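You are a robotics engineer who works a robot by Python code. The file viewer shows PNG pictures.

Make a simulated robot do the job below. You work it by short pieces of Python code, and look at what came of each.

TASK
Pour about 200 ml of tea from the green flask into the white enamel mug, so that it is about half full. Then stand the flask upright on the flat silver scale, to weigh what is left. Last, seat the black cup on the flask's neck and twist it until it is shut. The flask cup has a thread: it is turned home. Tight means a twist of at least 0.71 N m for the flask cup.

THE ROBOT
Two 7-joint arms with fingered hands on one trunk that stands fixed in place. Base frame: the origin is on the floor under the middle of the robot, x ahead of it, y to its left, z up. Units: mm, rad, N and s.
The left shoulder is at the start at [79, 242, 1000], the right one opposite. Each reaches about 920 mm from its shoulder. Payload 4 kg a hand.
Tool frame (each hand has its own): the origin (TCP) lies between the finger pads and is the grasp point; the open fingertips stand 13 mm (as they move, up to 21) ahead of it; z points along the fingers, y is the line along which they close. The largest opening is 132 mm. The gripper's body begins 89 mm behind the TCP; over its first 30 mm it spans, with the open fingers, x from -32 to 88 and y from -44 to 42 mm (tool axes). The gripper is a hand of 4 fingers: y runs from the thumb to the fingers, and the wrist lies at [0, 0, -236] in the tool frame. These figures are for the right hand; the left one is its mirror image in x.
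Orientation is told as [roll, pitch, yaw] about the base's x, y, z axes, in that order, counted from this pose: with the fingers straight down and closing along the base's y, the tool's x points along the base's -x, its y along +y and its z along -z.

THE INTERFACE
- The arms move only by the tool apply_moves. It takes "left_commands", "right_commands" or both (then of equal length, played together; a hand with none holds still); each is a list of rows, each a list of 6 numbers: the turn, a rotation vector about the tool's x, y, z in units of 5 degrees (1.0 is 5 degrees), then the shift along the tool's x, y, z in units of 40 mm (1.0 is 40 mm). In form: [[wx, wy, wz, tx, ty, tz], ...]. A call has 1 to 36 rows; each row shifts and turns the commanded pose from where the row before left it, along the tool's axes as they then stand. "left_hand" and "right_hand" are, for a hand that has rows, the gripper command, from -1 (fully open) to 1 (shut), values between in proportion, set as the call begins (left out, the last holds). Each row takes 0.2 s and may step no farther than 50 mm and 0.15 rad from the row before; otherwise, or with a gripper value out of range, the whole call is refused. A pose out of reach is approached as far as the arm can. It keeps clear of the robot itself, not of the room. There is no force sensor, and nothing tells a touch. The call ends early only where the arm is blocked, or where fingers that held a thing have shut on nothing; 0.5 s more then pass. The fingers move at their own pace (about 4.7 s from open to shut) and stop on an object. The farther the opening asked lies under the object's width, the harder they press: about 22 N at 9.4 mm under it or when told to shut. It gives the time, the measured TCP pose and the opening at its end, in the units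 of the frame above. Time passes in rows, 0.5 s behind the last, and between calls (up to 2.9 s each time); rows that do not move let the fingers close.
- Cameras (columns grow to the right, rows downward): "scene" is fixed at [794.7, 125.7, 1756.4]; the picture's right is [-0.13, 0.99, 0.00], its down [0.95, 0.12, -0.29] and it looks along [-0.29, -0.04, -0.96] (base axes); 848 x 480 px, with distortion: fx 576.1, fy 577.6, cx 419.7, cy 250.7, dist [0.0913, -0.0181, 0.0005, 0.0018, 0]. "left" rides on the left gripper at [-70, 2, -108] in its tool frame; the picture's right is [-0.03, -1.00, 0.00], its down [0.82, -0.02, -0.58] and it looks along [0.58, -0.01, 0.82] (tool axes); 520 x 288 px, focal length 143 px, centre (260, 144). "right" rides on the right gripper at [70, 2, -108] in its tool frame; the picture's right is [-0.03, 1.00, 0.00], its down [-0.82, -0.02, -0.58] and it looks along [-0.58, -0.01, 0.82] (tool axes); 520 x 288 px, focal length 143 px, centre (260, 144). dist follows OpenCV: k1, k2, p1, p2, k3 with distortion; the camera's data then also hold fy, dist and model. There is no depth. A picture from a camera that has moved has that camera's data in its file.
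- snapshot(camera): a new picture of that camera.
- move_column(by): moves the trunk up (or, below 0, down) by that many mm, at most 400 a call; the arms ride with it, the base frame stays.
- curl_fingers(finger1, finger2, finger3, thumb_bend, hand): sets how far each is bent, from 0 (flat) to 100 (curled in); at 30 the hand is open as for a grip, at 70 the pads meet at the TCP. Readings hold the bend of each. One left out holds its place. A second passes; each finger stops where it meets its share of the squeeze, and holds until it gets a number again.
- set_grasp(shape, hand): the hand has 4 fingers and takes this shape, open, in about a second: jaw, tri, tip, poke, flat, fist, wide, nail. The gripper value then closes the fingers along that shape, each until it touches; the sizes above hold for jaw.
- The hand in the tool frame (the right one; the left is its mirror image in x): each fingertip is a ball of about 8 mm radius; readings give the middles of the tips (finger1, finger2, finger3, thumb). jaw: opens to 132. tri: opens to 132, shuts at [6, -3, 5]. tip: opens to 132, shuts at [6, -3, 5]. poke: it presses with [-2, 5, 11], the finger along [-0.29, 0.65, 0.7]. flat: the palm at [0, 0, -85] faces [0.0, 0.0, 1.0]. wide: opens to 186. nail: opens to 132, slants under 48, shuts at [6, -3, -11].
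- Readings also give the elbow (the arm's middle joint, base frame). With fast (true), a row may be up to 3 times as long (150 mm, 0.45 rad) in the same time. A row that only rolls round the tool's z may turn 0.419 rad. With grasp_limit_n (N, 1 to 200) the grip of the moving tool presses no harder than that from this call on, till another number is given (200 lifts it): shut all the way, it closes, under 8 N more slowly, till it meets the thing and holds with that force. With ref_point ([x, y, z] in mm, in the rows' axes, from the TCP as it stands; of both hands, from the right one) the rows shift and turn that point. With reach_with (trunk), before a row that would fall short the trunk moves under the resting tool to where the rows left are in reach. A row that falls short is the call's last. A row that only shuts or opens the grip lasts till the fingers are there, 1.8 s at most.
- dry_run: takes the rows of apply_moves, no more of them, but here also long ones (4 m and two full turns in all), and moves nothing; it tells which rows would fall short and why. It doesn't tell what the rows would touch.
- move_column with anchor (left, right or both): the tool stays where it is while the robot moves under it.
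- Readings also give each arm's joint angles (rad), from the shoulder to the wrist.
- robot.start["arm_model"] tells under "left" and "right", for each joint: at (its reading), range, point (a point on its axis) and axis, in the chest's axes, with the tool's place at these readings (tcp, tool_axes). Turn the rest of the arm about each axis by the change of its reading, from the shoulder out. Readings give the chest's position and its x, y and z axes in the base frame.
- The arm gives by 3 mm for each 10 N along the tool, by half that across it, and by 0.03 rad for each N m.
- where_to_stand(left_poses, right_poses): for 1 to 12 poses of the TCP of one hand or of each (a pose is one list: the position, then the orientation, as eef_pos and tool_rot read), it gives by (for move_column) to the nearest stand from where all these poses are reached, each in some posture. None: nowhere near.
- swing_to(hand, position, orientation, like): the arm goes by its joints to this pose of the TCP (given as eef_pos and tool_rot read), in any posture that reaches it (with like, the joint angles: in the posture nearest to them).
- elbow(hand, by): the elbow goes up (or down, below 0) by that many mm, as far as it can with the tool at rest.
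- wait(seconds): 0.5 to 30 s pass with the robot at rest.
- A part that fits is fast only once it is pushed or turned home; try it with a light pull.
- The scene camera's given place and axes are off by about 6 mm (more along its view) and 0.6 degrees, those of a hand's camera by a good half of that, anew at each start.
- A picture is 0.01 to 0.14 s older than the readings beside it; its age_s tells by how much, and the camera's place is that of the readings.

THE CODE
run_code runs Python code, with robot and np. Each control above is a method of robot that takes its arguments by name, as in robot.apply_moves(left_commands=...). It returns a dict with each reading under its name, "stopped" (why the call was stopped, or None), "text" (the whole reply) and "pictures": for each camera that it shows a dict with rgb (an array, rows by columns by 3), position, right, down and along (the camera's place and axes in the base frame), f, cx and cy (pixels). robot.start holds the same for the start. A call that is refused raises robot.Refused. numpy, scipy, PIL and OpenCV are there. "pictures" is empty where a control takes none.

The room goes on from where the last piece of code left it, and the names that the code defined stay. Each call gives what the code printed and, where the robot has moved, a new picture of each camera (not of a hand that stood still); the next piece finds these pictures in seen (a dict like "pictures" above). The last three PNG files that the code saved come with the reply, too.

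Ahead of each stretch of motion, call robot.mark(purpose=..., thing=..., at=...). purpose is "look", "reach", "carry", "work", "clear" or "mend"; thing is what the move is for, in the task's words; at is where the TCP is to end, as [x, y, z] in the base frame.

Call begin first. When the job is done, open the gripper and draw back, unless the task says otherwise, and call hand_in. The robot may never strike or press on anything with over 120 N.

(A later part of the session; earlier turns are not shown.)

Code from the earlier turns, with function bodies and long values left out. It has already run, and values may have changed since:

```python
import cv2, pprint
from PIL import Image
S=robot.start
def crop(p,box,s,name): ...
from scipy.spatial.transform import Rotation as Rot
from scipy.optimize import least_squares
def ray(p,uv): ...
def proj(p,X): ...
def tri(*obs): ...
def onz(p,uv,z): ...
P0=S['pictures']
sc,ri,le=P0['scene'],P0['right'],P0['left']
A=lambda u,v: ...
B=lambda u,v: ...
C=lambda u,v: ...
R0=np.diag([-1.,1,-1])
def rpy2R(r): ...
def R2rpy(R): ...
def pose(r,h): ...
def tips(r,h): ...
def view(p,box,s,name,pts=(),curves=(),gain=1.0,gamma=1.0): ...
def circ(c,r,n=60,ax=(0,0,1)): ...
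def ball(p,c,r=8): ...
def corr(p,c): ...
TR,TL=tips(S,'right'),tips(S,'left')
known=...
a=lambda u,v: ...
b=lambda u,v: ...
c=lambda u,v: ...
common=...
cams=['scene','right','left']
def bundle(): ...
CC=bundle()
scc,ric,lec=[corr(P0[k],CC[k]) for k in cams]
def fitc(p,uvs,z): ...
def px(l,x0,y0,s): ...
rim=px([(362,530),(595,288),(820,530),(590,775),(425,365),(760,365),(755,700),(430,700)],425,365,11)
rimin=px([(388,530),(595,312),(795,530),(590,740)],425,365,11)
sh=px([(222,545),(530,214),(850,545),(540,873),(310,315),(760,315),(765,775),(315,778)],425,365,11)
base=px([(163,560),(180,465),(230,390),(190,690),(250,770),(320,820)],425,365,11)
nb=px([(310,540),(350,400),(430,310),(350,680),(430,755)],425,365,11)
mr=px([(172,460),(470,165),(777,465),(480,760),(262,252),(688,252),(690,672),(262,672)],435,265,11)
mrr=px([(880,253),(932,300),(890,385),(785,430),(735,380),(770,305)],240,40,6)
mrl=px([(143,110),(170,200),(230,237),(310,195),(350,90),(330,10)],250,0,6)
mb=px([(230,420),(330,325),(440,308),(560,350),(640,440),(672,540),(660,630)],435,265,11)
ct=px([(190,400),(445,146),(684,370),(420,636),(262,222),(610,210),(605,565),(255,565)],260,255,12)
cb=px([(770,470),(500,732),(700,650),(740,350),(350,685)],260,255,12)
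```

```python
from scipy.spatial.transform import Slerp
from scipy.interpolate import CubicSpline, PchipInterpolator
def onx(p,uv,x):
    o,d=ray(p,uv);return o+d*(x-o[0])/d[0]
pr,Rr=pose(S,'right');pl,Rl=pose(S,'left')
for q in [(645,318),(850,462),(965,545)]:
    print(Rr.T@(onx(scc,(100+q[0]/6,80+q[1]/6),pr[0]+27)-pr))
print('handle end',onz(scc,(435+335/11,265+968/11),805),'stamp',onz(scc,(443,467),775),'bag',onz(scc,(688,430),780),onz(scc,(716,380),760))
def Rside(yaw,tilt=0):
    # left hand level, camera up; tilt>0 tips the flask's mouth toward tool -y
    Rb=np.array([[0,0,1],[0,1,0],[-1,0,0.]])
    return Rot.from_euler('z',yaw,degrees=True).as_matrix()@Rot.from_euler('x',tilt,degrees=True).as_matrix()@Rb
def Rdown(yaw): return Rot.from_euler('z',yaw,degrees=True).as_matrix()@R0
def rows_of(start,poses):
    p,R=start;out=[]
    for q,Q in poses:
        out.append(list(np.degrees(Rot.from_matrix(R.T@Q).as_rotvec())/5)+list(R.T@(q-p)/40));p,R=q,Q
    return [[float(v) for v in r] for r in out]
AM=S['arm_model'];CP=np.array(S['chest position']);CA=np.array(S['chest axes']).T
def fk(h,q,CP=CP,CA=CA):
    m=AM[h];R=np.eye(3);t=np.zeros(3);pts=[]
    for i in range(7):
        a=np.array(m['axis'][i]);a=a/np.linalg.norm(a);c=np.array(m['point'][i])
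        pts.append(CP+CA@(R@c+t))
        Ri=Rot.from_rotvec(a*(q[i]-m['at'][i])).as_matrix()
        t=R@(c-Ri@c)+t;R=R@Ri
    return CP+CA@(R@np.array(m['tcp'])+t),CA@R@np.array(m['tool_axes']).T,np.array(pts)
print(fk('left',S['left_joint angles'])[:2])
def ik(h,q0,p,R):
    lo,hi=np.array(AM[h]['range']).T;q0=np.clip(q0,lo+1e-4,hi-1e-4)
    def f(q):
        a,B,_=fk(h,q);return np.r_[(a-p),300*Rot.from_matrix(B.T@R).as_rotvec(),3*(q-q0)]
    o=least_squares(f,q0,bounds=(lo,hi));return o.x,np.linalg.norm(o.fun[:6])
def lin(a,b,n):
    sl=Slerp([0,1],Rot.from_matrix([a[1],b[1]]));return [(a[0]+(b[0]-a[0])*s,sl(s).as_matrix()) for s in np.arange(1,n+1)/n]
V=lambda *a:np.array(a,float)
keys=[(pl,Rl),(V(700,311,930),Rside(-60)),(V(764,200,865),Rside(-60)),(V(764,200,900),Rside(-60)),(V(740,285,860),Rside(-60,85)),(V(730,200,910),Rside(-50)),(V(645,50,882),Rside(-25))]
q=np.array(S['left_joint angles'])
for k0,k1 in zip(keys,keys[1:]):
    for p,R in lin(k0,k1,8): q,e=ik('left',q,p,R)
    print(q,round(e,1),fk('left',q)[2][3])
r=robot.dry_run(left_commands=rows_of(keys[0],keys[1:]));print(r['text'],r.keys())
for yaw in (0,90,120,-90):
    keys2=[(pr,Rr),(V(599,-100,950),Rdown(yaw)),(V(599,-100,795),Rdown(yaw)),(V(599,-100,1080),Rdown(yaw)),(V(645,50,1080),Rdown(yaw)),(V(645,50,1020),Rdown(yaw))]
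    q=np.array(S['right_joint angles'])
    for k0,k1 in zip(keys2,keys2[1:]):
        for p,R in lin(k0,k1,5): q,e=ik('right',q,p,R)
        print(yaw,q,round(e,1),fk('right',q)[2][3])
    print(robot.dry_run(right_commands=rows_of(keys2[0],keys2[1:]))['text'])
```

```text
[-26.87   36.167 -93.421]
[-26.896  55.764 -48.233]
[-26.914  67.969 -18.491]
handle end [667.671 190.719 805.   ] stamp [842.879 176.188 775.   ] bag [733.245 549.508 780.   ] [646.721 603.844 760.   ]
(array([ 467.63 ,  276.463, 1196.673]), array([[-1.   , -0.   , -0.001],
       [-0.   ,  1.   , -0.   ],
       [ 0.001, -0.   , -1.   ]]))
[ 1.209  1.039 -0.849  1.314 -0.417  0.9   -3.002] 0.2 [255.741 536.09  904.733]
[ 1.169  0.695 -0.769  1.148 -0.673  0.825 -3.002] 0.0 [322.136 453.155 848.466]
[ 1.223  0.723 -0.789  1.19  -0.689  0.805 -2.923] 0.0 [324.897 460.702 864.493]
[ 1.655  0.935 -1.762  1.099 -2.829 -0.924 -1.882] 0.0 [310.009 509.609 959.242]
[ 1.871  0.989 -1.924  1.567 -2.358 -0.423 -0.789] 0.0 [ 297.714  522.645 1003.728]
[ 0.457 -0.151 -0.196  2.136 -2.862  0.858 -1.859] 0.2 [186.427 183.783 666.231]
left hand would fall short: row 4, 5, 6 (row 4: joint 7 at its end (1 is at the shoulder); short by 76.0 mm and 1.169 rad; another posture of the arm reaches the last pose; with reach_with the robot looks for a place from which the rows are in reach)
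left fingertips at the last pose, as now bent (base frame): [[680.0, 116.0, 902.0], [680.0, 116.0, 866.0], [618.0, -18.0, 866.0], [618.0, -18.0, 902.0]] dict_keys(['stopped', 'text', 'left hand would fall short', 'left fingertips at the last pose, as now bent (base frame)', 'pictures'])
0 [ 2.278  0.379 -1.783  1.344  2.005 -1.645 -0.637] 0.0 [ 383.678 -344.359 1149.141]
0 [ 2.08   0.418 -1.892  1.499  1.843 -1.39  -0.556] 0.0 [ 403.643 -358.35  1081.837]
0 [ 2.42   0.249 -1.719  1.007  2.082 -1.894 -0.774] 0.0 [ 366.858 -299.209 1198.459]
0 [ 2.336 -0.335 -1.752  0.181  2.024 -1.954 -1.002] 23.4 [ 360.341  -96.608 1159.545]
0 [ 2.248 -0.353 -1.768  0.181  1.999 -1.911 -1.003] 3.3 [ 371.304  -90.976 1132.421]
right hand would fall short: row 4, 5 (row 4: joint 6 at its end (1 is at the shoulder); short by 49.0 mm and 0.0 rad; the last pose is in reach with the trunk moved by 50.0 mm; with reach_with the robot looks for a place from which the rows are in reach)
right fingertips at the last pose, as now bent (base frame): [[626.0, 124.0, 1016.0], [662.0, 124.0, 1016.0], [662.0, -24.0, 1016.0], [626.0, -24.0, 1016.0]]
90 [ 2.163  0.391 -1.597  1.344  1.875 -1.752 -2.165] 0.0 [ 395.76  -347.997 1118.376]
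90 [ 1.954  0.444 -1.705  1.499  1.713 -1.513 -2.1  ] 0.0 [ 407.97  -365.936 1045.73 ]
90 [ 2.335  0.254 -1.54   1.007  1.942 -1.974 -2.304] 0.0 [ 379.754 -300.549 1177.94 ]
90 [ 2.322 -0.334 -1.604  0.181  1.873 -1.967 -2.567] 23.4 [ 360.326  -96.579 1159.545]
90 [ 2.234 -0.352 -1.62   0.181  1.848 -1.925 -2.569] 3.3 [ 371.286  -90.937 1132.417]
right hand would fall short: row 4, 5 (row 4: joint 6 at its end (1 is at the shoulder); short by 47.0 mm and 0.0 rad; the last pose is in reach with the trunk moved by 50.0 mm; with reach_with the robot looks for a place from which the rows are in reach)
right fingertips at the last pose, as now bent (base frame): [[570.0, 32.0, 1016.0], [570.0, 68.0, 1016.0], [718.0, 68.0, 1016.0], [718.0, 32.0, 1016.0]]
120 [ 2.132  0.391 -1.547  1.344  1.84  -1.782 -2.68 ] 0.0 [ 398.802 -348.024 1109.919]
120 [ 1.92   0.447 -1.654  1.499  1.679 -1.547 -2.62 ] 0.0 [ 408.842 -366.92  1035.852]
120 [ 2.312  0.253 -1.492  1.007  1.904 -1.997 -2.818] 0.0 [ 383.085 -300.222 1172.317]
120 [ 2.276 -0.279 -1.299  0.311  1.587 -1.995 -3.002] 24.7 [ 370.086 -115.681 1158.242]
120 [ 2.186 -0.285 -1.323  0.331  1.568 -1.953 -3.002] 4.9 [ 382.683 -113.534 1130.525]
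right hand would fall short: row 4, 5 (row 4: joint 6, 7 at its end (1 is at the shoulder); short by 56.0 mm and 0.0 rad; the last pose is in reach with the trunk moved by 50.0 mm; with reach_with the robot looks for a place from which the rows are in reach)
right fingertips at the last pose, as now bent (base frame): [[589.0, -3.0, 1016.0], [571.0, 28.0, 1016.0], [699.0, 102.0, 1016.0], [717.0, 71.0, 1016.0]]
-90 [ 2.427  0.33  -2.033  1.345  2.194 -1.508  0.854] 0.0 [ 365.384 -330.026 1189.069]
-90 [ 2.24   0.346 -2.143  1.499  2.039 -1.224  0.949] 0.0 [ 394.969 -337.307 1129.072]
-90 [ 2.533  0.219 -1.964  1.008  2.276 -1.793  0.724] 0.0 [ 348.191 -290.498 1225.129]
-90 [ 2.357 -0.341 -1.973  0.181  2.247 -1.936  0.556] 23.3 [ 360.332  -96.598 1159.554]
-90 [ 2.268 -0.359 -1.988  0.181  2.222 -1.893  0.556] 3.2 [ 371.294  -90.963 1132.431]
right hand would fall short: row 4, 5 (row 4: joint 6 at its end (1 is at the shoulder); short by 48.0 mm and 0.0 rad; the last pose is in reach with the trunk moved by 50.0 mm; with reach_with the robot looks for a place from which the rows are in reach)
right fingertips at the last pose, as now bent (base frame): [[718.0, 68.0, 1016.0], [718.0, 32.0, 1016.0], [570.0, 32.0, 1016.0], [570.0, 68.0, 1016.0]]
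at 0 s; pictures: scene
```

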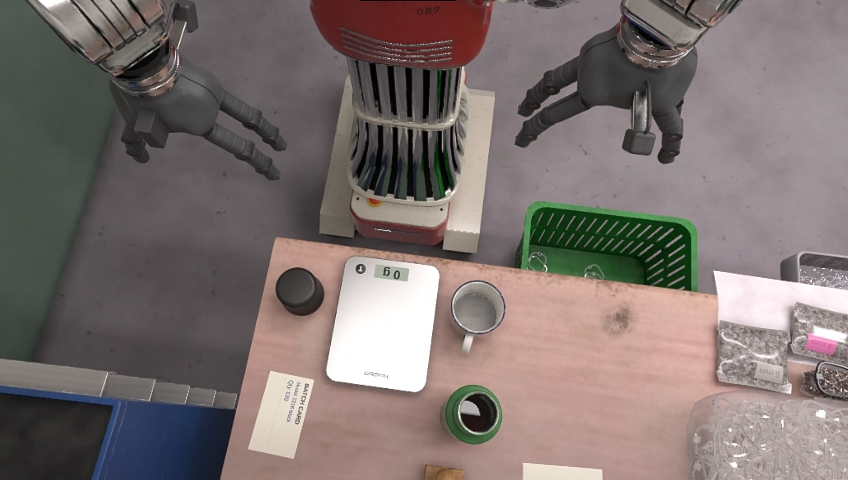

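```python
def ike(h,q0,p,R,ez,dz=0):
    # ik with the elbow's height wished
    def f(q):
        a,B,P=fk(h,q,CP+[0,0,dz]);return np.r_[(a-p),300*Rot.from_matrix(B.T@R).as_rotvec(),0.05*(P[3][2]-ez)]
    o=least_squares(f,q0);q=(o.x+np.pi)%(2*np.pi)-np.pi
    return q,np.linalg.norm(o.fun[:6]),fk(h,q,CP+[0,0,dz])[2][3]
def flip(q):
    q=q.copy();q[4]+=np.pi;q[5]*=-1;q[6]+=np.pi;return (q+np.pi)%(2*np.pi)-np.pi
np.set_printoptions(precision=2)
for dz in (120,):
  for nm,(p,R) in dict(grasp=(V(764,200,865),Rside(-55)),pour=(V(735,295,860),Rside(-55,85)),scale55=(V(650,50,882),Rside(-55)),scale30=(V(650,50,882),Rside(-30))).items():
    for ez in (880,940,1000,1060):
        q,e,E=ike('left',V(1.2,.7,-.9,1.2,-.7,.8,-2.9),p,R,ez,dz);print(dz,nm,ez,q,flip(q)[4:],round(e,1),E)
for dz in (60,120,180):
  for nm,(p,R) in dict(cup=(V(599,-100,795),Rdown(0)),over=(V(650,50,1085),Rdown(0)),on=(V(650,50,1020),Rdown(0))).items():
    for ez in (1100,1200,1300):
        q,e,E=ike('right',V(2.2,.3,-1.7,1.2,2,-1.7,-.7),p,R,ez,dz);print(dz,nm,ez,q,round(e,1),E)
L=lambda p,R:[float(v) for v in list(p)+list(R2rpy(R))]
print(robot.where_to_stand(left_poses=[L(V(764,200,865),Rside(-55)),L(V(735,295,860),Rside(-55,85)),L(V(650,50,882),Rside(-40))],right_poses=[L(V(599,-100,795),Rdown(90)),L(V(650,50,1090),Rdown(90)),L(V(650,50,1020),Rdown(-90))])['text'])
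```

```text
120 grasp 880 [ 0.89  0.43 -0.3   1.02 -1.08  0.95 -3.1 ] [ 2.07 -0.95  0.04] 0.0 [301.27 382.08 880.  ]
120 grasp 940 [ 1.09  0.66 -0.96  1.02 -0.32  0.75  2.87] [ 2.82 -0.75 -0.27] 0.0 [312.94 440.87 940.  ]
120 grasp 1000 [ 1.37  0.73 -1.57  1.02  0.36  0.75  2.51] [-2.78 -0.75 -0.63] 0.0 [ 336.48  456.3  1000.  ]
120 grasp 1060 [ 1.66  0.65 -2.22  1.02  0.99  0.91  2.24] [-2.15 -0.91 -0.9 ] 0.0 [ 368.98  438.95 1060.  ]
120 pour 880 [ 0.84  0.5  -0.09  0.96 -1.12  1.16  1.68] [ 2.02 -1.16 -1.46] 0.0 [282.18 408.78 880.  ]
120 pour 940 [ 1.    0.77 -0.81  0.96 -0.38  0.94  1.41] [ 2.76 -0.94 -1.73] 0.0 [281.99 472.56 940.  ]
120 pour 1000 [ 1.3   0.86 -1.5   0.96  0.26  0.93  1.1 ] [-2.88 -0.93 -2.04] 0.0 [ 303.08  491.21 1000.  ]
120 pour 1060 [ 1.65  0.78 -2.26  0.96  0.9   1.07  0.84] [-2.24 -1.07 -2.3 ] 0.0 [ 340.04  476.17 1060.  ]
120 scale55 880 [ 0.79  0.65 -0.82  1.7  -1.01  0.26 -2.86] [ 2.13 -0.26  0.28] 0.0 [252.09 440.05 880.  ]
120 scale55 940 [ 1.05  0.78 -1.21  1.7  -2.77 -0.16 -0.92] [0.37 0.16 2.22] 0.0 [284.72 470.11 940.  ]
120 scale55 1000 [ 1.34  0.81 -1.63  1.7   1.2   0.34  1.56] [-1.94 -0.34 -1.58] 0.0 [ 317.41  477.45 1000.  ]
120 scale55 1060 [ 1.64  0.75 -2.04  1.7   1.5   0.56  1.44] [-1.64 -0.56 -1.7 ] 0.0 [ 350.1   464.37 1060.  ]
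120 scale30 880 [ 0.82  0.65 -1.05  1.91 -0.62 -0.51  3.  ] [ 2.52  0.51 -0.15] 0.0 [256.45 436.12 880.  ]
120 scale30 940 [ 1.1   0.73 -1.41  1.91 -0.75 -0.67 -2.94] [2.39 0.67 0.2 ] 0.0 [299.34 455.94 940.  ]
120 scale30 1000 [ 1.39  0.72 -1.78  1.91 -0.79 -0.83 -2.69] [2.35 0.83 0.45] 0.0 [ 337.9   454.57 1000.  ]
120 scale30 1060 [ 1.66  0.64 -2.12  1.91 -0.77 -1.   -2.48] [2.37 1.   0.66] 0.0 [ 372.46  433.7  1060.  ]
60 cup 1100 [ 1.95  0.42 -1.87  1.5   1.73 -1.34 -0.53] 0.0 [ 411.03 -359.64 1100.  ]
60 cup 1200 [ 2.28  0.22 -2.41  1.5   2.21 -0.97 -0.7 ] 0.0 [ 399.68 -298.18 1200.  ]
60 cup 1300 [ 2.48 -0.21 -2.98  1.5   3.14 -0.73 -1.3 ] 0.1 [ 365.8  -163.49 1252.94]
60 over 1100 [ 2.28 -0.37 -2.18  0.16  2.41 -1.88 -1.04] 8.2 [ 370.94  -89.43 1191.46]
60 over 1200 [ 2.23 -0.35 -1.51  0.18  1.74 -1.93 -1.  ] 8.1 [ 371.2   -92.39 1194.24]
60 over 1300 [ 2.34 -0.4  -2.77  0.22  3.01 -1.83 -1.08] 8.2 [ 369.52  -94.07 1199.62]
60 on 1100 [ 1.84 -0.47  0.02  0.55  0.   -2.16 -1.1 ] 0.0 [ 392.69  -81.39 1101.48]
60 on 1200 [ 2.27 -0.22 -2.06  0.55  2.3  -1.68 -0.88] 0.0 [ 387.96 -138.71 1200.  ]
60 on 1300 [ 2.43 -0.39 -2.87  0.56  3.14 -1.57 -1.1 ] 0.6 [ 358.84  -98.65 1223.95]
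120 cup 1100 [ 1.76  0.43 -1.76  1.47  1.56 -1.36 -0.52] 0.0 [ 412.57 -360.75 1100.  ]
120 cup 1200 [ 2.1   0.27 -2.3   1.47  1.99 -0.99 -0.61] 0.0 [ 416.75 -313.99 1200.  ]
120 cup 1300 [ 2.36 -0.23 -3.    1.47  3.14 -0.64 -1.3 ] 0.1 [ 386.8  -157.78 1274.48]
120 over 1100 [ 1.85 -0.47  0.02  0.54  0.   -2.16 -1.1 ] 0.6 [ 392.16  -81.66 1166.16]
120 over 1200 [ 1.99 -0.24 -1.02  0.53  1.22 -1.98 -0.83] 0.0 [ 407.15 -133.72 1200.  ]
120 over 1300 [ 2.42 -0.4  -2.88  0.53  3.14 -1.6  -1.1 ] 0.2 [ 360.08  -98.02 1281.28]
120 on 1100 [ 1.65 -0.4  -0.26  0.75  0.24 -2.16 -1.01] 0.0 [ 402.78  -97.95 1100.  ]
120 on 1200 [ 2.03 -0.1  -1.56  0.75  1.74 -1.73 -0.71] 0.0 [ 417.83 -174.46 1200.  ]
120 on 1300 [ 2.42 -0.39 -2.87  0.75  3.14 -1.39 -1.1 ] 0.1 [ 358.98  -98.58 1283.65]
180 cup 1100 [ 1.57  0.41 -1.64  1.4   1.39 -1.38 -0.55] 0.0 [ 405.47 -355.52 1100.  ]
180 cup 1200 [ 1.91  0.29 -2.2   1.41  1.81 -1.01 -0.56] 0.0 [ 424.29 -320.19 1200.  ]
180 cup 1300 [ 2.22 -0.24 -3.03  1.41  3.14 -0.57 -1.3 ] 0.0 [ 404.29 -153.02 1289.66]
180 over 1100 [ 1.65 -0.47 -0.07  0.74  0.   -2.17 -1.1 ] 0.4 [ 394.55  -80.44 1161.79]
180 over 1200 [ 1.81 -0.19 -0.91  0.73  1.05 -2.   -0.76] 0.0 [ 421.38 -151.15 1200.  ]
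180 over 1300 [ 2.19 -0.14 -1.96  0.73  2.15 -1.58 -0.77] 0.0 [ 403.71 -165.27 1300.  ]
180 on 1100 [ 1.48 -0.45 -0.14  0.84  0.   -2.13 -1.1 ] 0.0 [ 388.81  -83.36 1109.79]
180 on 1200 [ 1.84 -0.08 -1.36  0.84  1.46 -1.75 -0.66] 0.0 [ 428.57 -185.06 1200.  ]
180 on 1300 [ 2.21 -0.16 -2.25  0.84  2.38 -1.37 -0.8 ] 0.0 [ 402.56 -160.52 1300.  ]
code7:20: UserWarning: Gimbal lock detected. Setting third angle to zero since it is not possible to uniquely determine all angles.
  print(robot.where_to_stand(left_poses=[L(V(764,200,865),Rside(-55)),L(V(735,295,860),Rside(-55,85)),L(V(650,50,882),Rside(-40))],right_poses=[L(V(599,-100,795),Rdown(90)),L(V(650,50,1090),Rdown(90)),L(V(650,50,1020),Rdown(-90))])['text'])
by: None
at 0 s; pictures: scene
```

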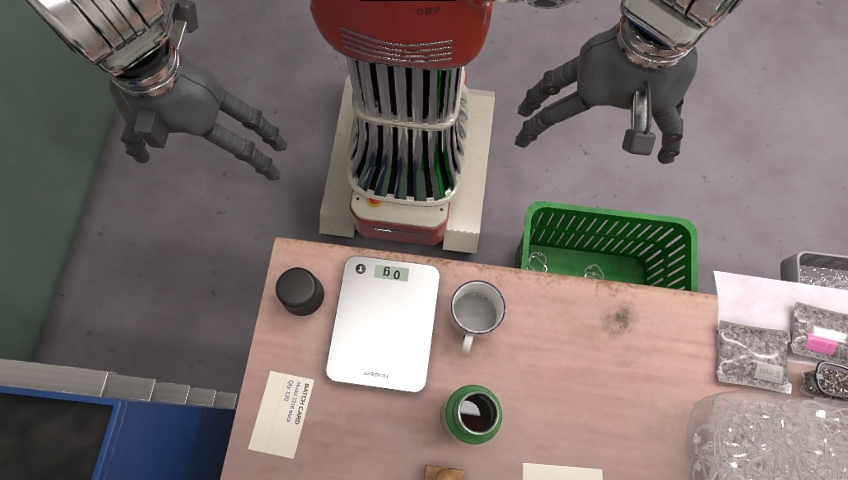

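```python
import warnings;warnings.filterwarnings('ignore')
for nm,(p,R) in dict(grasp=(V(764,200,865),Rside(-55)),pour=(V(735,295,860),Rside(-55,85)),scale=(V(650,50,882),Rside(-40))).items():
    l=L(p,R);print(nm,np.abs(rpy2R(l[3:])-R).max(),robot.where_to_stand(left_poses=[l])['text'])
for nm,(p,R) in dict(cup=(V(599,-100,795),Rdown(90)),over=(V(650,50,1090),Rdown(90)),over2=(V(630,40,1075),Rdown(90)),over3=(V(620,30,1075),Rdown(90)),over4=(V(650,50,1075),Rdown(0)),on=(V(650,50,1020),Rdown(-90)),on2=(V(630,40,1020),Rdown(-90))).items():
    print(nm,robot.where_to_stand(right_poses=[L(p,R)])['text'])
for x in (600,620,640,660,680):
    print(x,[robot.where_to_stand(right_poses=[L(V(x,45,z),Rdown(0))])['by'] for z in (960,1000,1040,1080,1120,1200,1300)])
```

```text
grasp 1.1102230246251565e-16 by: -100.0
pour 3.3306690738754696e-16 by: -100.0
scale 4.440892098500626e-16 by: 0.0
cup by: 0.0
over by: None
over2 by: None
over3 by: None
over4 by: None
on by: None
on2 by: None
600 [0.0, 100.0, 100.0, 200.0, 300.0, 400.0, 500.0]
620 [0.0, None, None, None, None, None, None]
640 [None, None, None, None, None, None, None]
660 [None, None, None, None, None, None, None]
680 [None, None, None, None, None, None, None]
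at 0 s; pictures: scene
```

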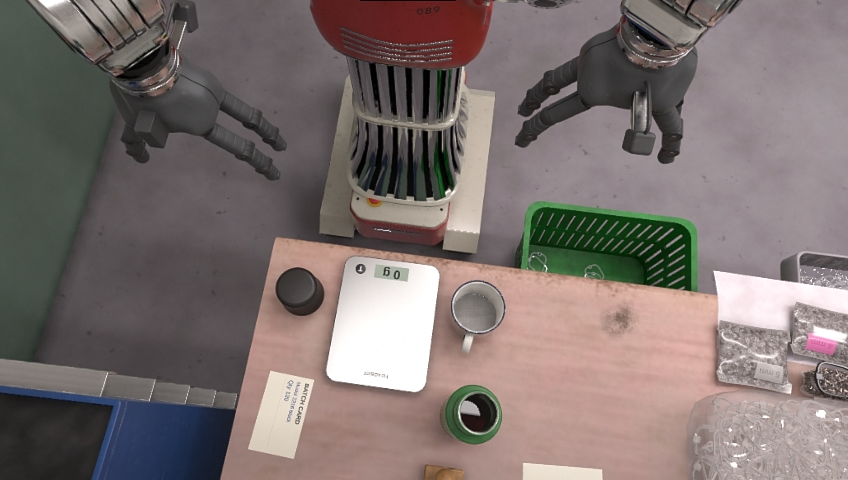

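```python
for x,y,z in [(620,40,1020),(620,40,1075),(630,45,1075),(640,50,1075),(650,50,1075),(665,50,1075),(680,50,1075),(620,40,1150),(640,50,1150),(660,50,1150),(620,40,1250),(640,50,1250),(660,50,1250)]:
    r=robot.dry_run(right_commands=rows_of((pr,Rr),[(V(x,y,z),Rdown(45))]));print(x,y,z,r['text'].split('\n')[0][:230])
for nm,(p,R) in dict(grasp=(V(764,200,865),Rside(-55)),g45=(V(764,200,865),Rside(-45)),pour=(V(735,295,860),Rside(-55,85)),scale=(V(630,45,882),Rside(-40))).items():
    r=robot.dry_run(left_commands=rows_of((pl,Rl),[(p,R)]));print(nm,r['text'].split('\n')[0][:260])
for yaw in (-20,-30,-40,-50,-60):
    print(yaw,[robot.where_to_stand(left_poses=[L(V(764,200,z),Rside(yaw))])['by'] for z in (765,865,965)])
```

```text
620 40 1020 every row is in reach
620 40 1075 right hand would fall short: row 1 (row 1: the arm would meet the robot's body; short by 6.0 mm and 0.017 rad; the last pose is in reach with the trunk moved by 50.0 mm; with reach_with the robot looks for a place from which the r
630 45 1075 right hand would fall short: row 1 (row 1: the arm would meet the robot's body; short by 24.0 mm and 0.087 rad; the last pose is in reach with the trunk moved by 100.0 mm; with reach_with the robot looks for a place from which the
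640 50 1075 right hand would fall short: row 1 (row 1: joint 6 at its end (1 is at the shoulder); short by 40.0 mm and 0.14 rad; the last pose is in reach with the trunk moved by 150.0 mm; with reach_with the robot looks for a place from whic
650 50 1075 right hand would fall short: row 1 (row 1: joint 6 at its end (1 is at the shoulder); short by 51.0 mm and 0.175 rad; no clear posture reaches the last pose from here; it does with the tool turned by [0.367, -0.367, 0.0] rad about
665 50 1075 right hand would fall short: row 1 (row 1: joint 6 at its end (1 is at the shoulder); short by 69.0 mm and 0.227 rad; no clear posture reaches the last pose from here; it does with the tool turned by [0.367, -0.367, 0.0] rad about
680 50 1075 right hand would fall short: row 1 (row 1: joint 6 at its end (1 is at the shoulder); short by 86.0 mm and 0.262 rad; no clear posture reaches the last pose from here; it does with the tool turned by [0.367, -0.367, 0.0] rad about
620 40 1150 right hand would fall short: row 1 (row 1: joint 3, 5, 6 at its end (1 is at the shoulder); short by 60.0 mm and 0.227 rad; the last pose is in reach with the trunk moved by 200.0 mm; with reach_with the robot looks for a place fr
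640 50 1150 right hand would fall short: row 1 (row 1: joint 3, 5, 6 at its end (1 is at the shoulder); short by 85.0 mm and 0.297 rad; the last pose is in reach with the trunk moved by 300.0 mm; with reach_with the robot looks for a place fr
660 50 1150 right hand would fall short: row 1 (row 1: joint 3, 5, 6 at its end (1 is at the shoulder); short by 101.0 mm and 0.332 rad; no clear posture reaches the last pose from here; with reach_with the robot looks for a place from which 
620 40 1250 right hand would fall short: row 1 (row 1: joint 3, 5, 6 at its end (1 is at the shoulder); short by 126.0 mm and 0.436 rad; the last pose is in reach with the trunk moved by 300.0 mm; with reach_with the robot looks for a place f
640 50 1250 right hand would fall short: row 1 (row 1: joint 5, 6 at its end (1 is at the shoulder); short by 148.0 mm and 0.471 rad; the last pose is in reach with the trunk moved by 450.0 mm; with reach_with the robot looks for a place from
660 50 1250 right hand would fall short: row 1 (row 1: joint 3, 5, 6 at its end (1 is at the shoulder); short by 159.0 mm and 0.489 rad; no clear posture reaches the last pose from here; with reach_with the robot looks for a place from which 
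grasp every row is in reach
g45 every row is in reach
pour every row is in reach
scale every row is in reach
-20 [0.0, 0.0, 0.0]
-30 [0.0, 0.0, 0.0]
-40 [-100.0, 0.0, 0.0]
-50 [-100.0, -100.0, -100.0]
-60 [-200.0, -200.0, -200.0]
at 0 s; pictures: scene
```

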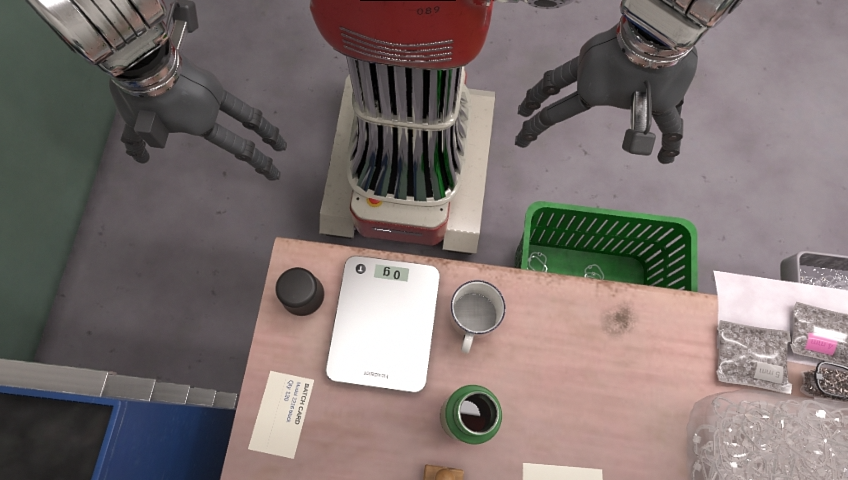

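```python
robot.mark(purpose="reach",thing="green flask",at=[764,200,865])
r=robot.move_column(by=120,anchor="both");print(r['text']);last=r
def chest(r): return np.array(r['chest position']),np.array(r['chest axes']).T
CP,CA=chest(r)
fk.__defaults__=(CP,CA)
print(fk('left',r['left_joint angles'])[0],fk('left',r['left_joint angles'])[2][1])
for nm,(p,R) in dict(pre=(V(665,299,935),Rside(-45)),grasp=(V(764,200,865),Rside(-45)),pour=(V(707,314,860),Rside(-45,85)),scale45=(V(618,35,882),Rside(-45)),scale30=(V(618,35,882),Rside(-30))).items():
    for ez in (940,1000,1040,1080,1120):
        q,e,E=ike('left',V(1.6,.7,-2.1,1.0,-2.1,-.9,-1),p,R,ez);print(nm,ez,q,round(e,1),E)
```

```text
t: 2.5
left_eef_pos: [469.0, 275.4, 1195.4]
left_tool_rot: [-0.001, 0.002, -0.001]
left_gripper_width: 131.7
left_shape: jaw
left_bend: [30.0, 30.0, 30.0, 30.0]
left_fingertips: [[-17.8, 73.6, 5.4], [17.6, 74.4, 5.0], [17.8, -73.6, 5.7], [-17.1, -73.9, 5.2]]
left_joint angles: [2.758, 0.703, -2.229, 1.569, -0.824, 1.731, -0.915]
left_elbow: [200.1, 450.4, 1361.4]
right_eef_pos: [524.8, -145.6, 1148.6]
right_tool_rot: [0.0, 0.003, -0.001]
right_gripper_width: 131.7
right_shape: jaw
right_bend: [30.0, 30.0, 30.0, 30.0]
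right_fingertips: [[17.7, 74.2, 5.1], [-18.1, 73.5, 5.4], [-17.8, -74.2, 4.7], [17.6, -73.8, 5.5]]
right_joint angles: [2.32, 0.497, -1.763, 1.433, 2.107, -1.768, -0.635]
right_elbow: [313.1, -386.9, 1308.3]
trunk travel left (down, up): [-350.0, 405.0]
chest position: [30.5, -0.7, 1120.1]
chest axes: [[0.9936, -0.0002, -0.1131], [0.0002, 1.0, 0.0], [0.1131, 0.0, 0.9936]]
[ 468.24  274.89 1198.05] [  49.28  241.7  1119.28]
pre 940 [ 0.6   0.95 -0.51  1.53  2.55 -0.54  0.06] 0.0 [174.8 521.2 940. ]
pre 1000 [ 0.87  1.11 -0.98  1.53 -3.12 -0.47 -0.38] 0.0 [ 186.81  546.45 1000.  ]
pre 1040 [ 1.17  1.16 -1.4   1.53 -2.72 -0.5  -0.68] 0.0 [ 199.83  553.25 1040.  ]
pre 1080 [ 1.5   1.15 -1.86  1.53 -2.37 -0.59 -0.92] 0.0 [ 216.78  552.2  1080.  ]
pre 1120 [ 1.79  1.08 -2.28  1.53 -2.09 -0.71 -1.08] 0.0 [ 238.19  542.24 1120.  ]
grasp 940 [ 0.98  0.66 -1.01  1.07  2.97 -0.51 -0.39] 0.0 [285.5  436.83 940.  ]
grasp 1000 [ 1.26  0.72 -1.59  1.07 -2.53 -0.57 -0.84] 0.0 [ 310.14  450.84 1000.  ]
grasp 1040 [ 1.45  0.68 -1.98  1.07 -2.11 -0.69 -1.04] 0.0 [ 330.41  443.43 1040.  ]
grasp 1080 [ 1.63  0.58 -2.41  1.07 -1.73 -0.87 -1.13] 0.0 [ 354.76  418.21 1080.  ]
grasp 1120 [ 1.77  0.22  3.12  1.07 -1.09 -1.27 -1.06] 0.0 [ 395.3   320.96 1119.35]
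pour 940 [ 0.79  0.86 -0.81  1.15  2.9  -0.68 -1.81] 0.0 [222.24 494.6  940.  ]
pour 1000 [ 1.12  0.96 -1.43  1.15 -2.74 -0.7  -2.18] 0.0 [ 245.11  512.69 1000.  ]
pour 1040 [ 1.38  0.94 -1.89  1.15 -2.36 -0.79 -2.38] 0.0 [ 267.4   510.31 1040.  ]
pour 1080 [ 1.61  0.85 -2.36  1.15 -1.99 -0.95 -2.52] 0.0 [ 297.05  492.85 1080.  ]
pour 1120 [ 1.79  0.61 -2.93  1.15 -1.53 -1.24 -2.58] 0.0 [ 344.69  438.53 1120.  ]
scale45 940 [ 0.95  0.76 -1.31  1.81  2.09  0.27  0.5 ] 0.0 [261.14 463.04 940.  ]
scale45 1000 [ 1.25  0.77 -1.7   1.81 -1.15 -0.48 -2.36] 0.0 [ 296.88  466.38 1000.  ]
scale45 1040 [ 1.44  0.74 -1.95  1.81 -1.15 -0.62 -2.23] 0.0 [ 319.65  457.64 1040.  ]
scale45 1080 [ 1.61  0.66 -2.2   1.81 -1.12 -0.76 -2.13] 0.0 [ 341.48  439.41 1080.  ]
scale45 1120 [ 1.76  0.55 -2.42  1.81 -1.06 -0.92 -2.02] 0.0 [ 362.15  409.4  1120.  ]
scale30 940 [ 1.    0.7  -1.44  1.91 -0.74 -0.7  -2.95] 0.0 [277.66 445.95 940.  ]
scale30 1000 [ 1.29  0.69 -1.8   1.91 -0.77 -0.86 -2.71] 0.0 [ 316.09  443.2  1000.  ]
scale30 1040 [ 1.46  0.64 -2.02  1.91 -0.75 -0.97 -2.56] 0.0 [ 339.12  430.71 1040.  ]
scale30 1080 [ 1.62  0.56 -2.23  1.91 -0.72 -1.08 -2.42] 0.0 [ 359.9   408.99 1080.  ]
scale30 1120 [ 1.76  0.45 -2.43  1.91 -0.67 -1.2  -2.27] 0.0 [ 377.92  375.89 1120.  ]
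at 3 s; pictures: scene
```

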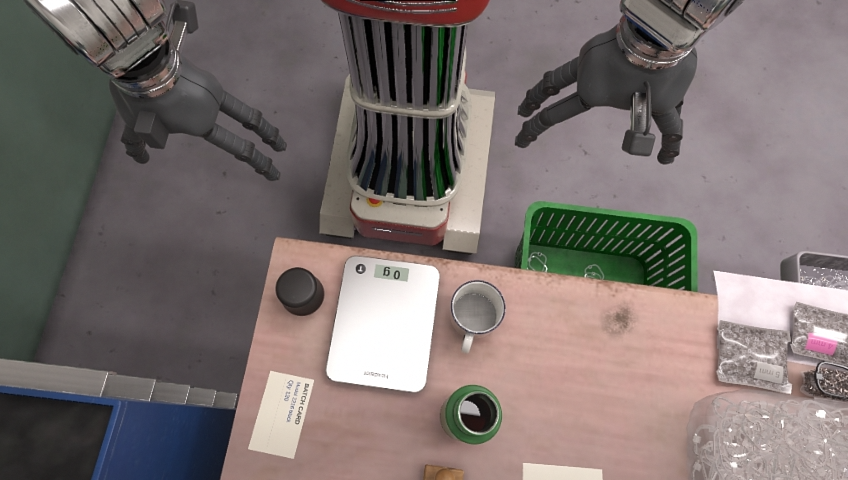

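```python
q0=np.array(last['left_joint angles'])
for pre in (V(650,314,950),V(630,334,960)):
    q1,e,E=ike('left',V(1.6,.7,-2.1,1.0,-2.1,-.9,-1),pre,Rside(-45),1115);print(q1,E)
    for s in np.linspace(0,1,11):
        p,R,P=fk('left',q0+s*(q1-q0));T=p+np.array(last['left_fingertips'])@R.T
        print(round(s,1),p,R[:,2],'tip-flask',np.linalg.norm(T[:,:2]-[764,200],axis=1).min().round())
```

```text
[ 1.77  1.17 -2.18  1.58 -2.23 -0.66 -0.99] [ 210.28  558.04 1115.  ]
0.0 [ 468.24  274.89 1198.05] [ 0. -0. -1.] tip-flask 279.0
0.1 [ 537.65  280.17 1158.9 ] [ 0.18 -0.07 -0.98] tip-flask 207.0
0.2 [ 600.84  289.34 1125.03] [ 0.35 -0.12 -0.93] tip-flask 145.0
0.3 [ 655.03  300.75 1096.1 ] [ 0.51 -0.16 -0.84] tip-flask 97.0
0.4 [ 697.91  312.39 1071.4 ] [ 0.65 -0.2  -0.73] tip-flask 69.0
0.5 [ 727.66  322.18 1049.88] [ 0.75 -0.25 -0.61] tip-flask 60.0
0.6 [ 743.    328.45 1030.27] [ 0.83 -0.31 -0.47] tip-flask 63.0
0.7 [ 743.1   330.23 1011.29] [ 0.86 -0.39 -0.34] tip-flask 71.0
0.8 [727.54 327.53 991.83] [ 0.85 -0.48 -0.21] tip-flask 87.0
0.9 [696.34 321.43 971.34] [ 0.8  -0.59 -0.1 ] tip-flask 121.0
1.0 [650. 314. 950.] [ 0.71 -0.71 -0.  ] tip-flask 172.0
[ 1.78  1.26 -2.16  1.62 -2.34 -0.65 -0.91] [ 182.54  570.69 1115.  ]
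0.0 [ 468.24  274.89 1198.05] [ 0. -0. -1.] tip-flask 279.0
0.1 [ 537.69  283.56 1159.11] [ 0.19 -0.07 -0.98] tip-flask 207.0
0.2 [ 600.6   296.14 1125.99] [ 0.37 -0.11 -0.92] tip-flask 146.0
0.3 [ 654.03  310.92 1098.32] [ 0.53 -0.15 -0.83] tip-flask 101.0
0.4 [ 695.56  325.71 1075.27] [ 0.67 -0.19 -0.72] tip-flask 78.0
0.5 [ 723.38  338.26 1055.62] [ 0.77 -0.23 -0.59] tip-flask 76.0
0.6 [ 736.25  346.72 1037.87] [ 0.84 -0.29 -0.45] tip-flask 82.0
0.7 [ 733.44  349.98 1020.45] [ 0.87 -0.37 -0.31] tip-flask 92.0
0.8 [ 714.65  348.02 1002.03] [ 0.86 -0.47 -0.19] tip-flask 110.0
0.9 [679.99 341.96 981.85] [ 0.81 -0.59 -0.08] tip-flask 145.0
1.0 [630. 334. 960.] [ 0.71 -0.71 -0.  ] tip-flask 198.0
at 3 s; pictures: none, as the robot has not moved
```

```python
for pre,yaw,ez in ((V(590,345,1000),-40,1140),(V(570,335,1010),-35,1150),(V(610,345,975),-42,1130)):
    q1,e,E=ike('left',V(1.6,.7,-2.1,1.0,-2.1,-.9,-1),pre,Rside(yaw),ez);print(q1,E)
    for s in np.linspace(0.2,1,9):
        p,R,P=fk('left',q0+s*(q1-q0));T=p+np.array(last['left_fingertips'])@R.T
        print(round(s,1),p,R[:,2],'tip-flask',np.linalg.norm(T[:,:2]-[764,200],axis=1).min().round())
    q=q1
    for p,R in lin((pre,Rside(yaw)),(V(764,200,865),Rside(-45)),8): q,e=ik('left',q,p,R)
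    print('grasp',q,e)
```

```text
[ 2.28  1.4  -2.59  1.86 -2.2  -0.52 -1.04] [ 126.73  587.51 1140.  ]
0.2 [ 577.23  316.71 1132.9 ] [ 0.35 -0.09 -0.93] tip-flask 172.0
0.3 [ 620.41  338.62 1107.46] [ 0.5  -0.11 -0.86] tip-flask 142.0
0.4 [ 653.46  357.67 1086.  ] [ 0.64 -0.15 -0.76] tip-flask 129.0
0.5 [ 675.1   371.61 1067.69] [ 0.75 -0.19 -0.64] tip-flask 129.0
0.6 [ 684.4   378.92 1051.65] [ 0.82 -0.25 -0.51] tip-flask 134.0
0.7 [ 680.74  379.03 1037.14] [ 0.86 -0.33 -0.38] tip-flask 143.0
0.8 [ 663.74  372.38 1023.68] [ 0.87 -0.43 -0.25] tip-flask 160.0
0.9 [ 633.36  360.32 1011.2 ] [ 0.84 -0.53 -0.12] tip-flask 189.0
1.0 [ 590.  345. 1000.] [ 0.77 -0.64 -0.  ] tip-flask 233.0
grasp [ 1.6   0.61 -2.32  1.07 -1.81 -0.83 -1.12] 0.02098094482989518
[ 2.68  1.42 -2.99  2.02 -1.86 -0.44 -1.38] [ 105.5   590.85 1150.  ]
0.2 [ 554.84  321.6  1135.29] [ 0.31 -0.1  -0.95] tip-flask 198.0
0.3 [ 588.56  344.1  1108.45] [ 0.45 -0.13 -0.88] tip-flask 176.0
0.4 [ 614.17  362.57 1084.31] [ 0.57 -0.17 -0.8 ] tip-flask 167.0
0.5 [ 630.94  374.99 1062.81] [ 0.68 -0.21 -0.7 ] tip-flask 165.0
0.6 [ 638.36  380.1  1044.16] [ 0.76 -0.27 -0.59] tip-flask 169.0
0.7 [ 636.08  377.56 1028.83] [ 0.82 -0.34 -0.46] tip-flask 176.0
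0.8 [ 623.89  368.01 1017.51] [ 0.85 -0.42 -0.32] tip-flask 189.0
0.9 [ 601.77  353.03 1011.01] [ 0.85 -0.5  -0.17] tip-flask 211.0
1.0 [ 570.  335. 1010.] [ 0.82 -0.57 -0.  ] tip-flask 242.0
grasp [ 1.63  0.58 -2.41  1.07 -1.73 -0.87 -1.13] 0.0265971832274364
[ 1.99  1.33 -2.36  1.73 -2.24 -0.6  -1.  ] [ 155.96  580.1  1130.  ]
0.2 [ 589.47  304.48 1126.97] [ 0.35 -0.11 -0.93] tip-flask 158.0
0.3 [ 637.99  322.25 1099.16] [ 0.51 -0.14 -0.85] tip-flask 120.0
0.4 [ 675.44  339.   1075.79] [ 0.65 -0.18 -0.74] tip-flask 102.0
0.5 [ 700.23  352.54 1055.91] [ 0.75 -0.22 -0.62] tip-flask 100.0
0.6 [ 711.29  361.24 1038.43] [ 0.83 -0.28 -0.49] tip-flask 106.0
0.7 [ 707.91  364.23 1022.25] [ 0.87 -0.36 -0.35] tip-flask 116.0
0.8 [ 689.79  361.64 1006.48] [ 0.86 -0.45 -0.22] tip-flask 135.0
0.9 [656.98 354.58 990.68] [ 0.82 -0.56 -0.11] tip-flask 168.0
1.0 [610. 345. 975.] [ 0.74 -0.67 -0.  ] tip-flask 217.0
grasp [ 1.54  0.65 -2.18  1.07 -1.93 -0.76 -1.09] 0.01686655714603602
at 3 s; pictures: none, as the robot has not moved
```

```python
pre=V(605,345,985)
q1,e,E=ike('left',V(1.6,.7,-2.1,1.0,-2.1,-.9,-1),pre,Rside(-42),1130)
l=L(pre,Rside(-42));print(l,q1)
robot.mark(purpose="reach",thing="green flask",at=[764,200,865])
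r=robot.swing_to(hand="left",position=l[:3],orientation=l[3:],like=[float(v) for v in q1]);print(r['text']);last=r
```

```text
[605.0, 345.0, 985.0, -0.7330382858376181, -1.5707963267948966, 0.0] [ 2.02  1.36 -2.35  1.76 -2.28 -0.57 -0.96]
t: 7.3
left_eef_pos: [605.3, 345.3, 983.9]
left_tool_rot: [-1.422, -1.563, 0.693]
left_gripper_width: 131.7
left_shape: jaw
left_bend: [30.0, 30.0, 30.0, 30.0]
left_fingertips: [[-17.8, 73.6, 5.4], [17.6, 74.4, 5.0], [17.8, -73.6, 5.7], [-17.1, -73.9, 5.2]]
left_joint angles: [1.962, 1.37, -2.29, 1.765, -2.302, -0.559, -0.944]
left_elbow: [143.3, 586.6, 1127.5]
right_eef_pos: [524.2, -146.2, 1150.6]
right_tool_rot: [0.0, 0.003, -0.001]
right_gripper_width: 131.7
right_shape: jaw
right_bend: [30.0, 30.0, 30.0, 30.0]
right_fingertips: [[17.7, 74.2, 5.1], [-18.1, 73.5, 5.4], [-17.8, -74.2, 4.7], [17.6, -73.8, 5.5]]
right_joint angles: [2.316, 0.499, -1.765, 1.436, 2.105, -1.763, -0.635]
right_elbow: [316.7, -386.1, 1311.5]
trunk travel left (down, up): [-350.0, 405.0]
chest position: [29.0, -0.4, 1123.4]
chest axes: [[0.9939, -0.0001, -0.1106], [0.0001, 1.0, -0.0001], [0.1106, 0.0001, 0.9939]]
at 7 s; pictures: scene, left
```

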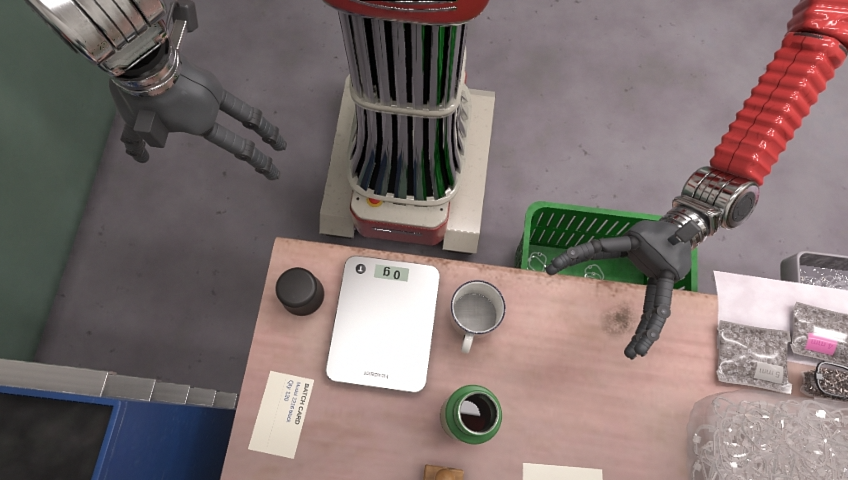

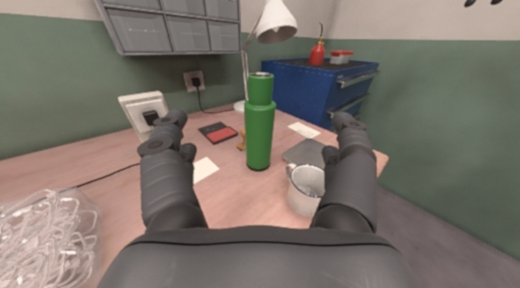

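```python
P1=dict(seen);S1=last
l1=corr(P1['left'],CC['left'])
F=V(764.5,200.2,0)
cs=[circ(F+[0,0,755],37.5),circ(F+[0,0,950],37.5),circ(F+[0,0,1012],25.5),circ(V(594,201,832),43.5),circ(V(594,201,755),41)]
view(l1,(210,55,350,225),6,'a.png',curves=cs)
view(l1,(230,60,290,180),9,'b.png')
s1=corr(P1['scene'],CC['scene'])
view(s1,(530,200,730,370),6,'c.png',tips(S1,'left'),[ball(s1,t) for t in tips(S1,'left')],gamma=.7)
```

```text
at 7 s; pictures: a.png, b.png, c.png
```

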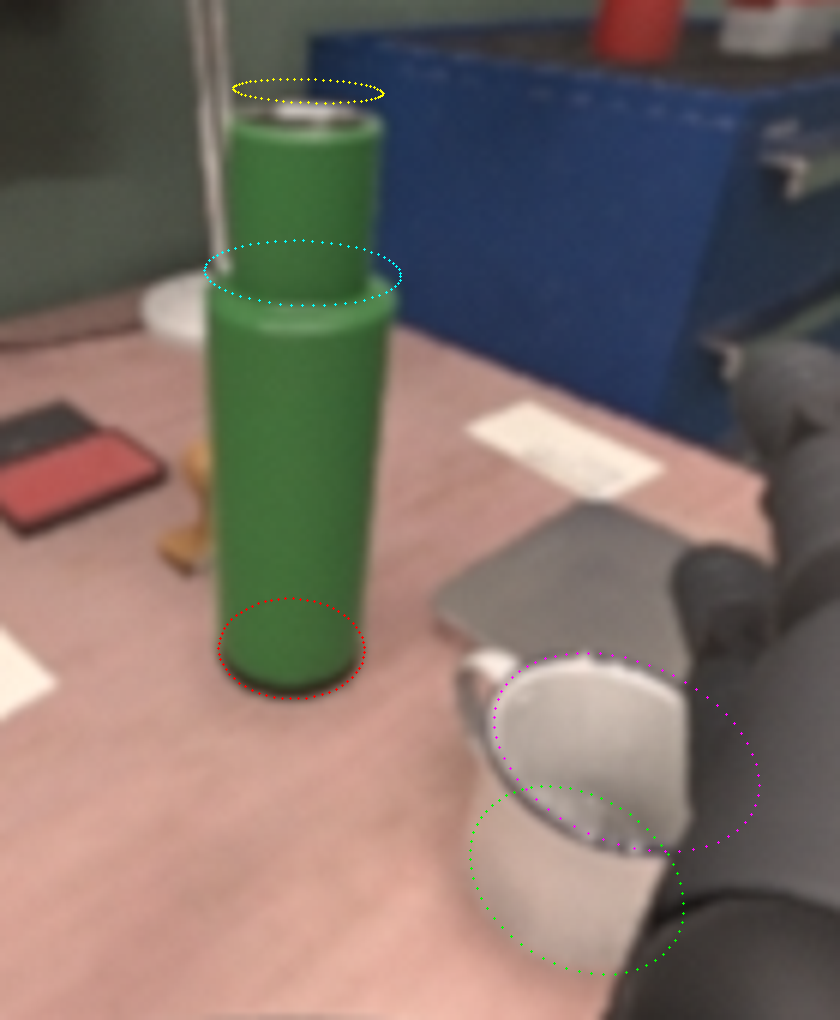

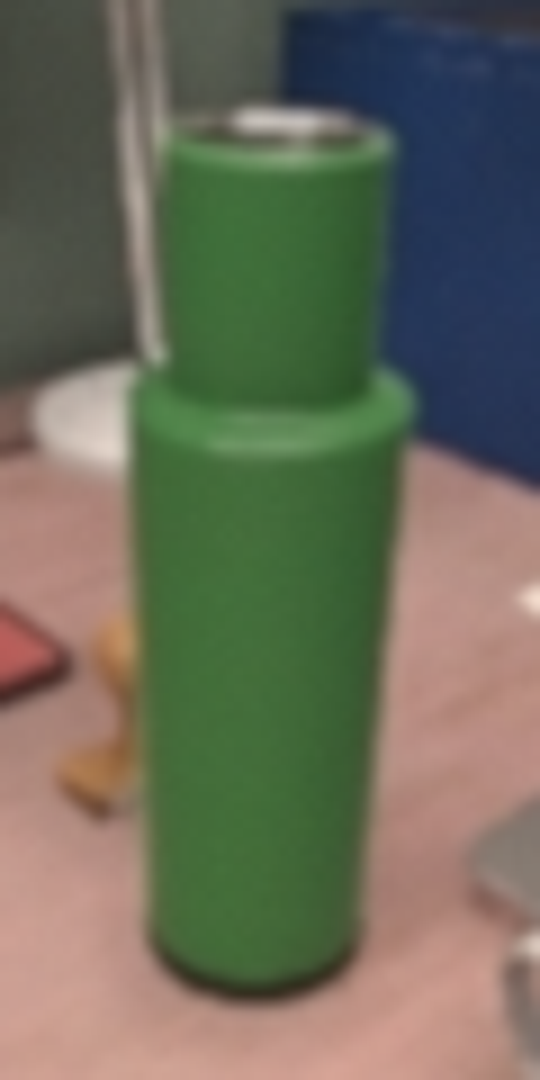

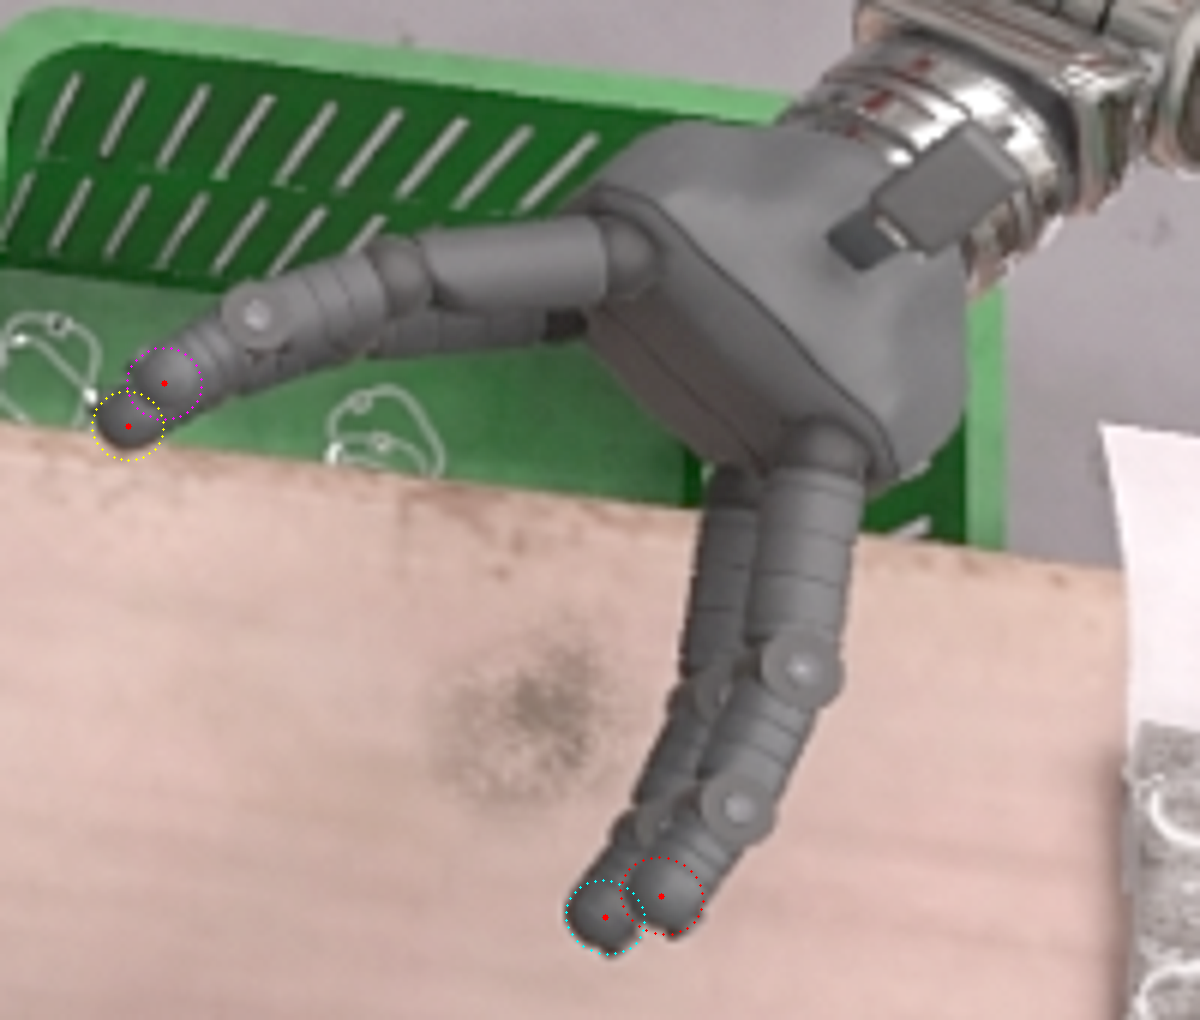

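```python
L1=P1['left'];d=lambda u,v:('left',L1,(210+u/6,55+v/6))
T1=tips(S1,'left')
for i,q in enumerate([(662,896),(603,914),(129,415),(166,381)]): known.append(('scene',P1['scene'],T1[i],(530+q[0]/6,200+q[1]/6),1.2))
common['card1'][0].append(d(665,467));common['card2'][0].append(d(603,503));common['card3'][0].append(d(466,429))
common['frim']=([('scene',sc,(425+591/11,365+531/11)),('left',L1,(230+278/9,60+133/9))],None)
CC=bundle()
scc,ric,lec=[corr(P0[k],CC[k]) for k in cams];l1=corr(L1,CC['left'])
mrd=px([(485,722),(510,680),(590,652),(670,678),(520,795),(580,838),(660,857)],210,55,6)
for z in (828,832,836): print(z,fitc(scc,mr,z),fitc(ric,mrr,z),fitc(lec,mrl,z),fitc(l1,mrd,z))
print(fitc(scc,rim,1002),fitc(scc,rimin,1002),fitc(scc,sh,941),fitc(scc,base,756),fitc(scc,nb,946))
print('cup',fitc(scc,ct,811),fitc(scc,cb,755))
```

```text
cost 41.04987926972321 64
[[ 1.94  1.25  6.9   0.09  0.22 -0.34]
 [ 0.37 -2.24  6.28 -0.06 -0.27  0.1 ]
 [ 0.64 -1.19 -4.   -0.04 -0.14  0.14]]
zt,zs [751.44 769.33] [1.68 2.14]
corner [ 499.6  -169.57  751.31] [1.01 1.31 1.73]
button [543.63  -5.16 769.33] [0.94 1.01 2.14]
disp [543.59  49.41 769.28] [0.95 0.94 2.15]
cuptop [ 600.3  -100.25  811.54] [0.83 1.09 2.12]
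card1 [ 734.59 -128.96  751.49] [0.97 1.24 1.7 ]
card2 [739.23 -53.66 751.44] [0.96 1.11 1.7 ]
card3 [863.98 -62.09 751.53] [1.09 1.16 1.72]
logo [719.74  50.05 769.37] [0.97 0.98 2.17]
frim [ 765.67  201.44 1003.42] [0.72 0.71 1.07]
828 [595.46 201.74  44.37] [596.26 202.34  43.52] [593.72 200.44  42.75] [596.3  199.17  45.1 ]
832 [596.32 201.42  44.18] [594.92 199.08  43.11] [593.29 201.08  42.39] [595.05 203.04  44.31]
836 [597.18 201.09  43.98] [593.57 195.83  42.7 ] [592.85 201.73  42.03] [593.8  206.9   43.53]
[765.3  201.71  25.85] [764.89 201.61  22.91] [765.23 201.19  38.16] [765.91 200.37  37.54] [764.88 203.28  29.85]
cup [ 599.74 -100.03   34.37] [600.45 -99.36  37.04]
at 7 s; pictures: none, as the robot has not moved
```

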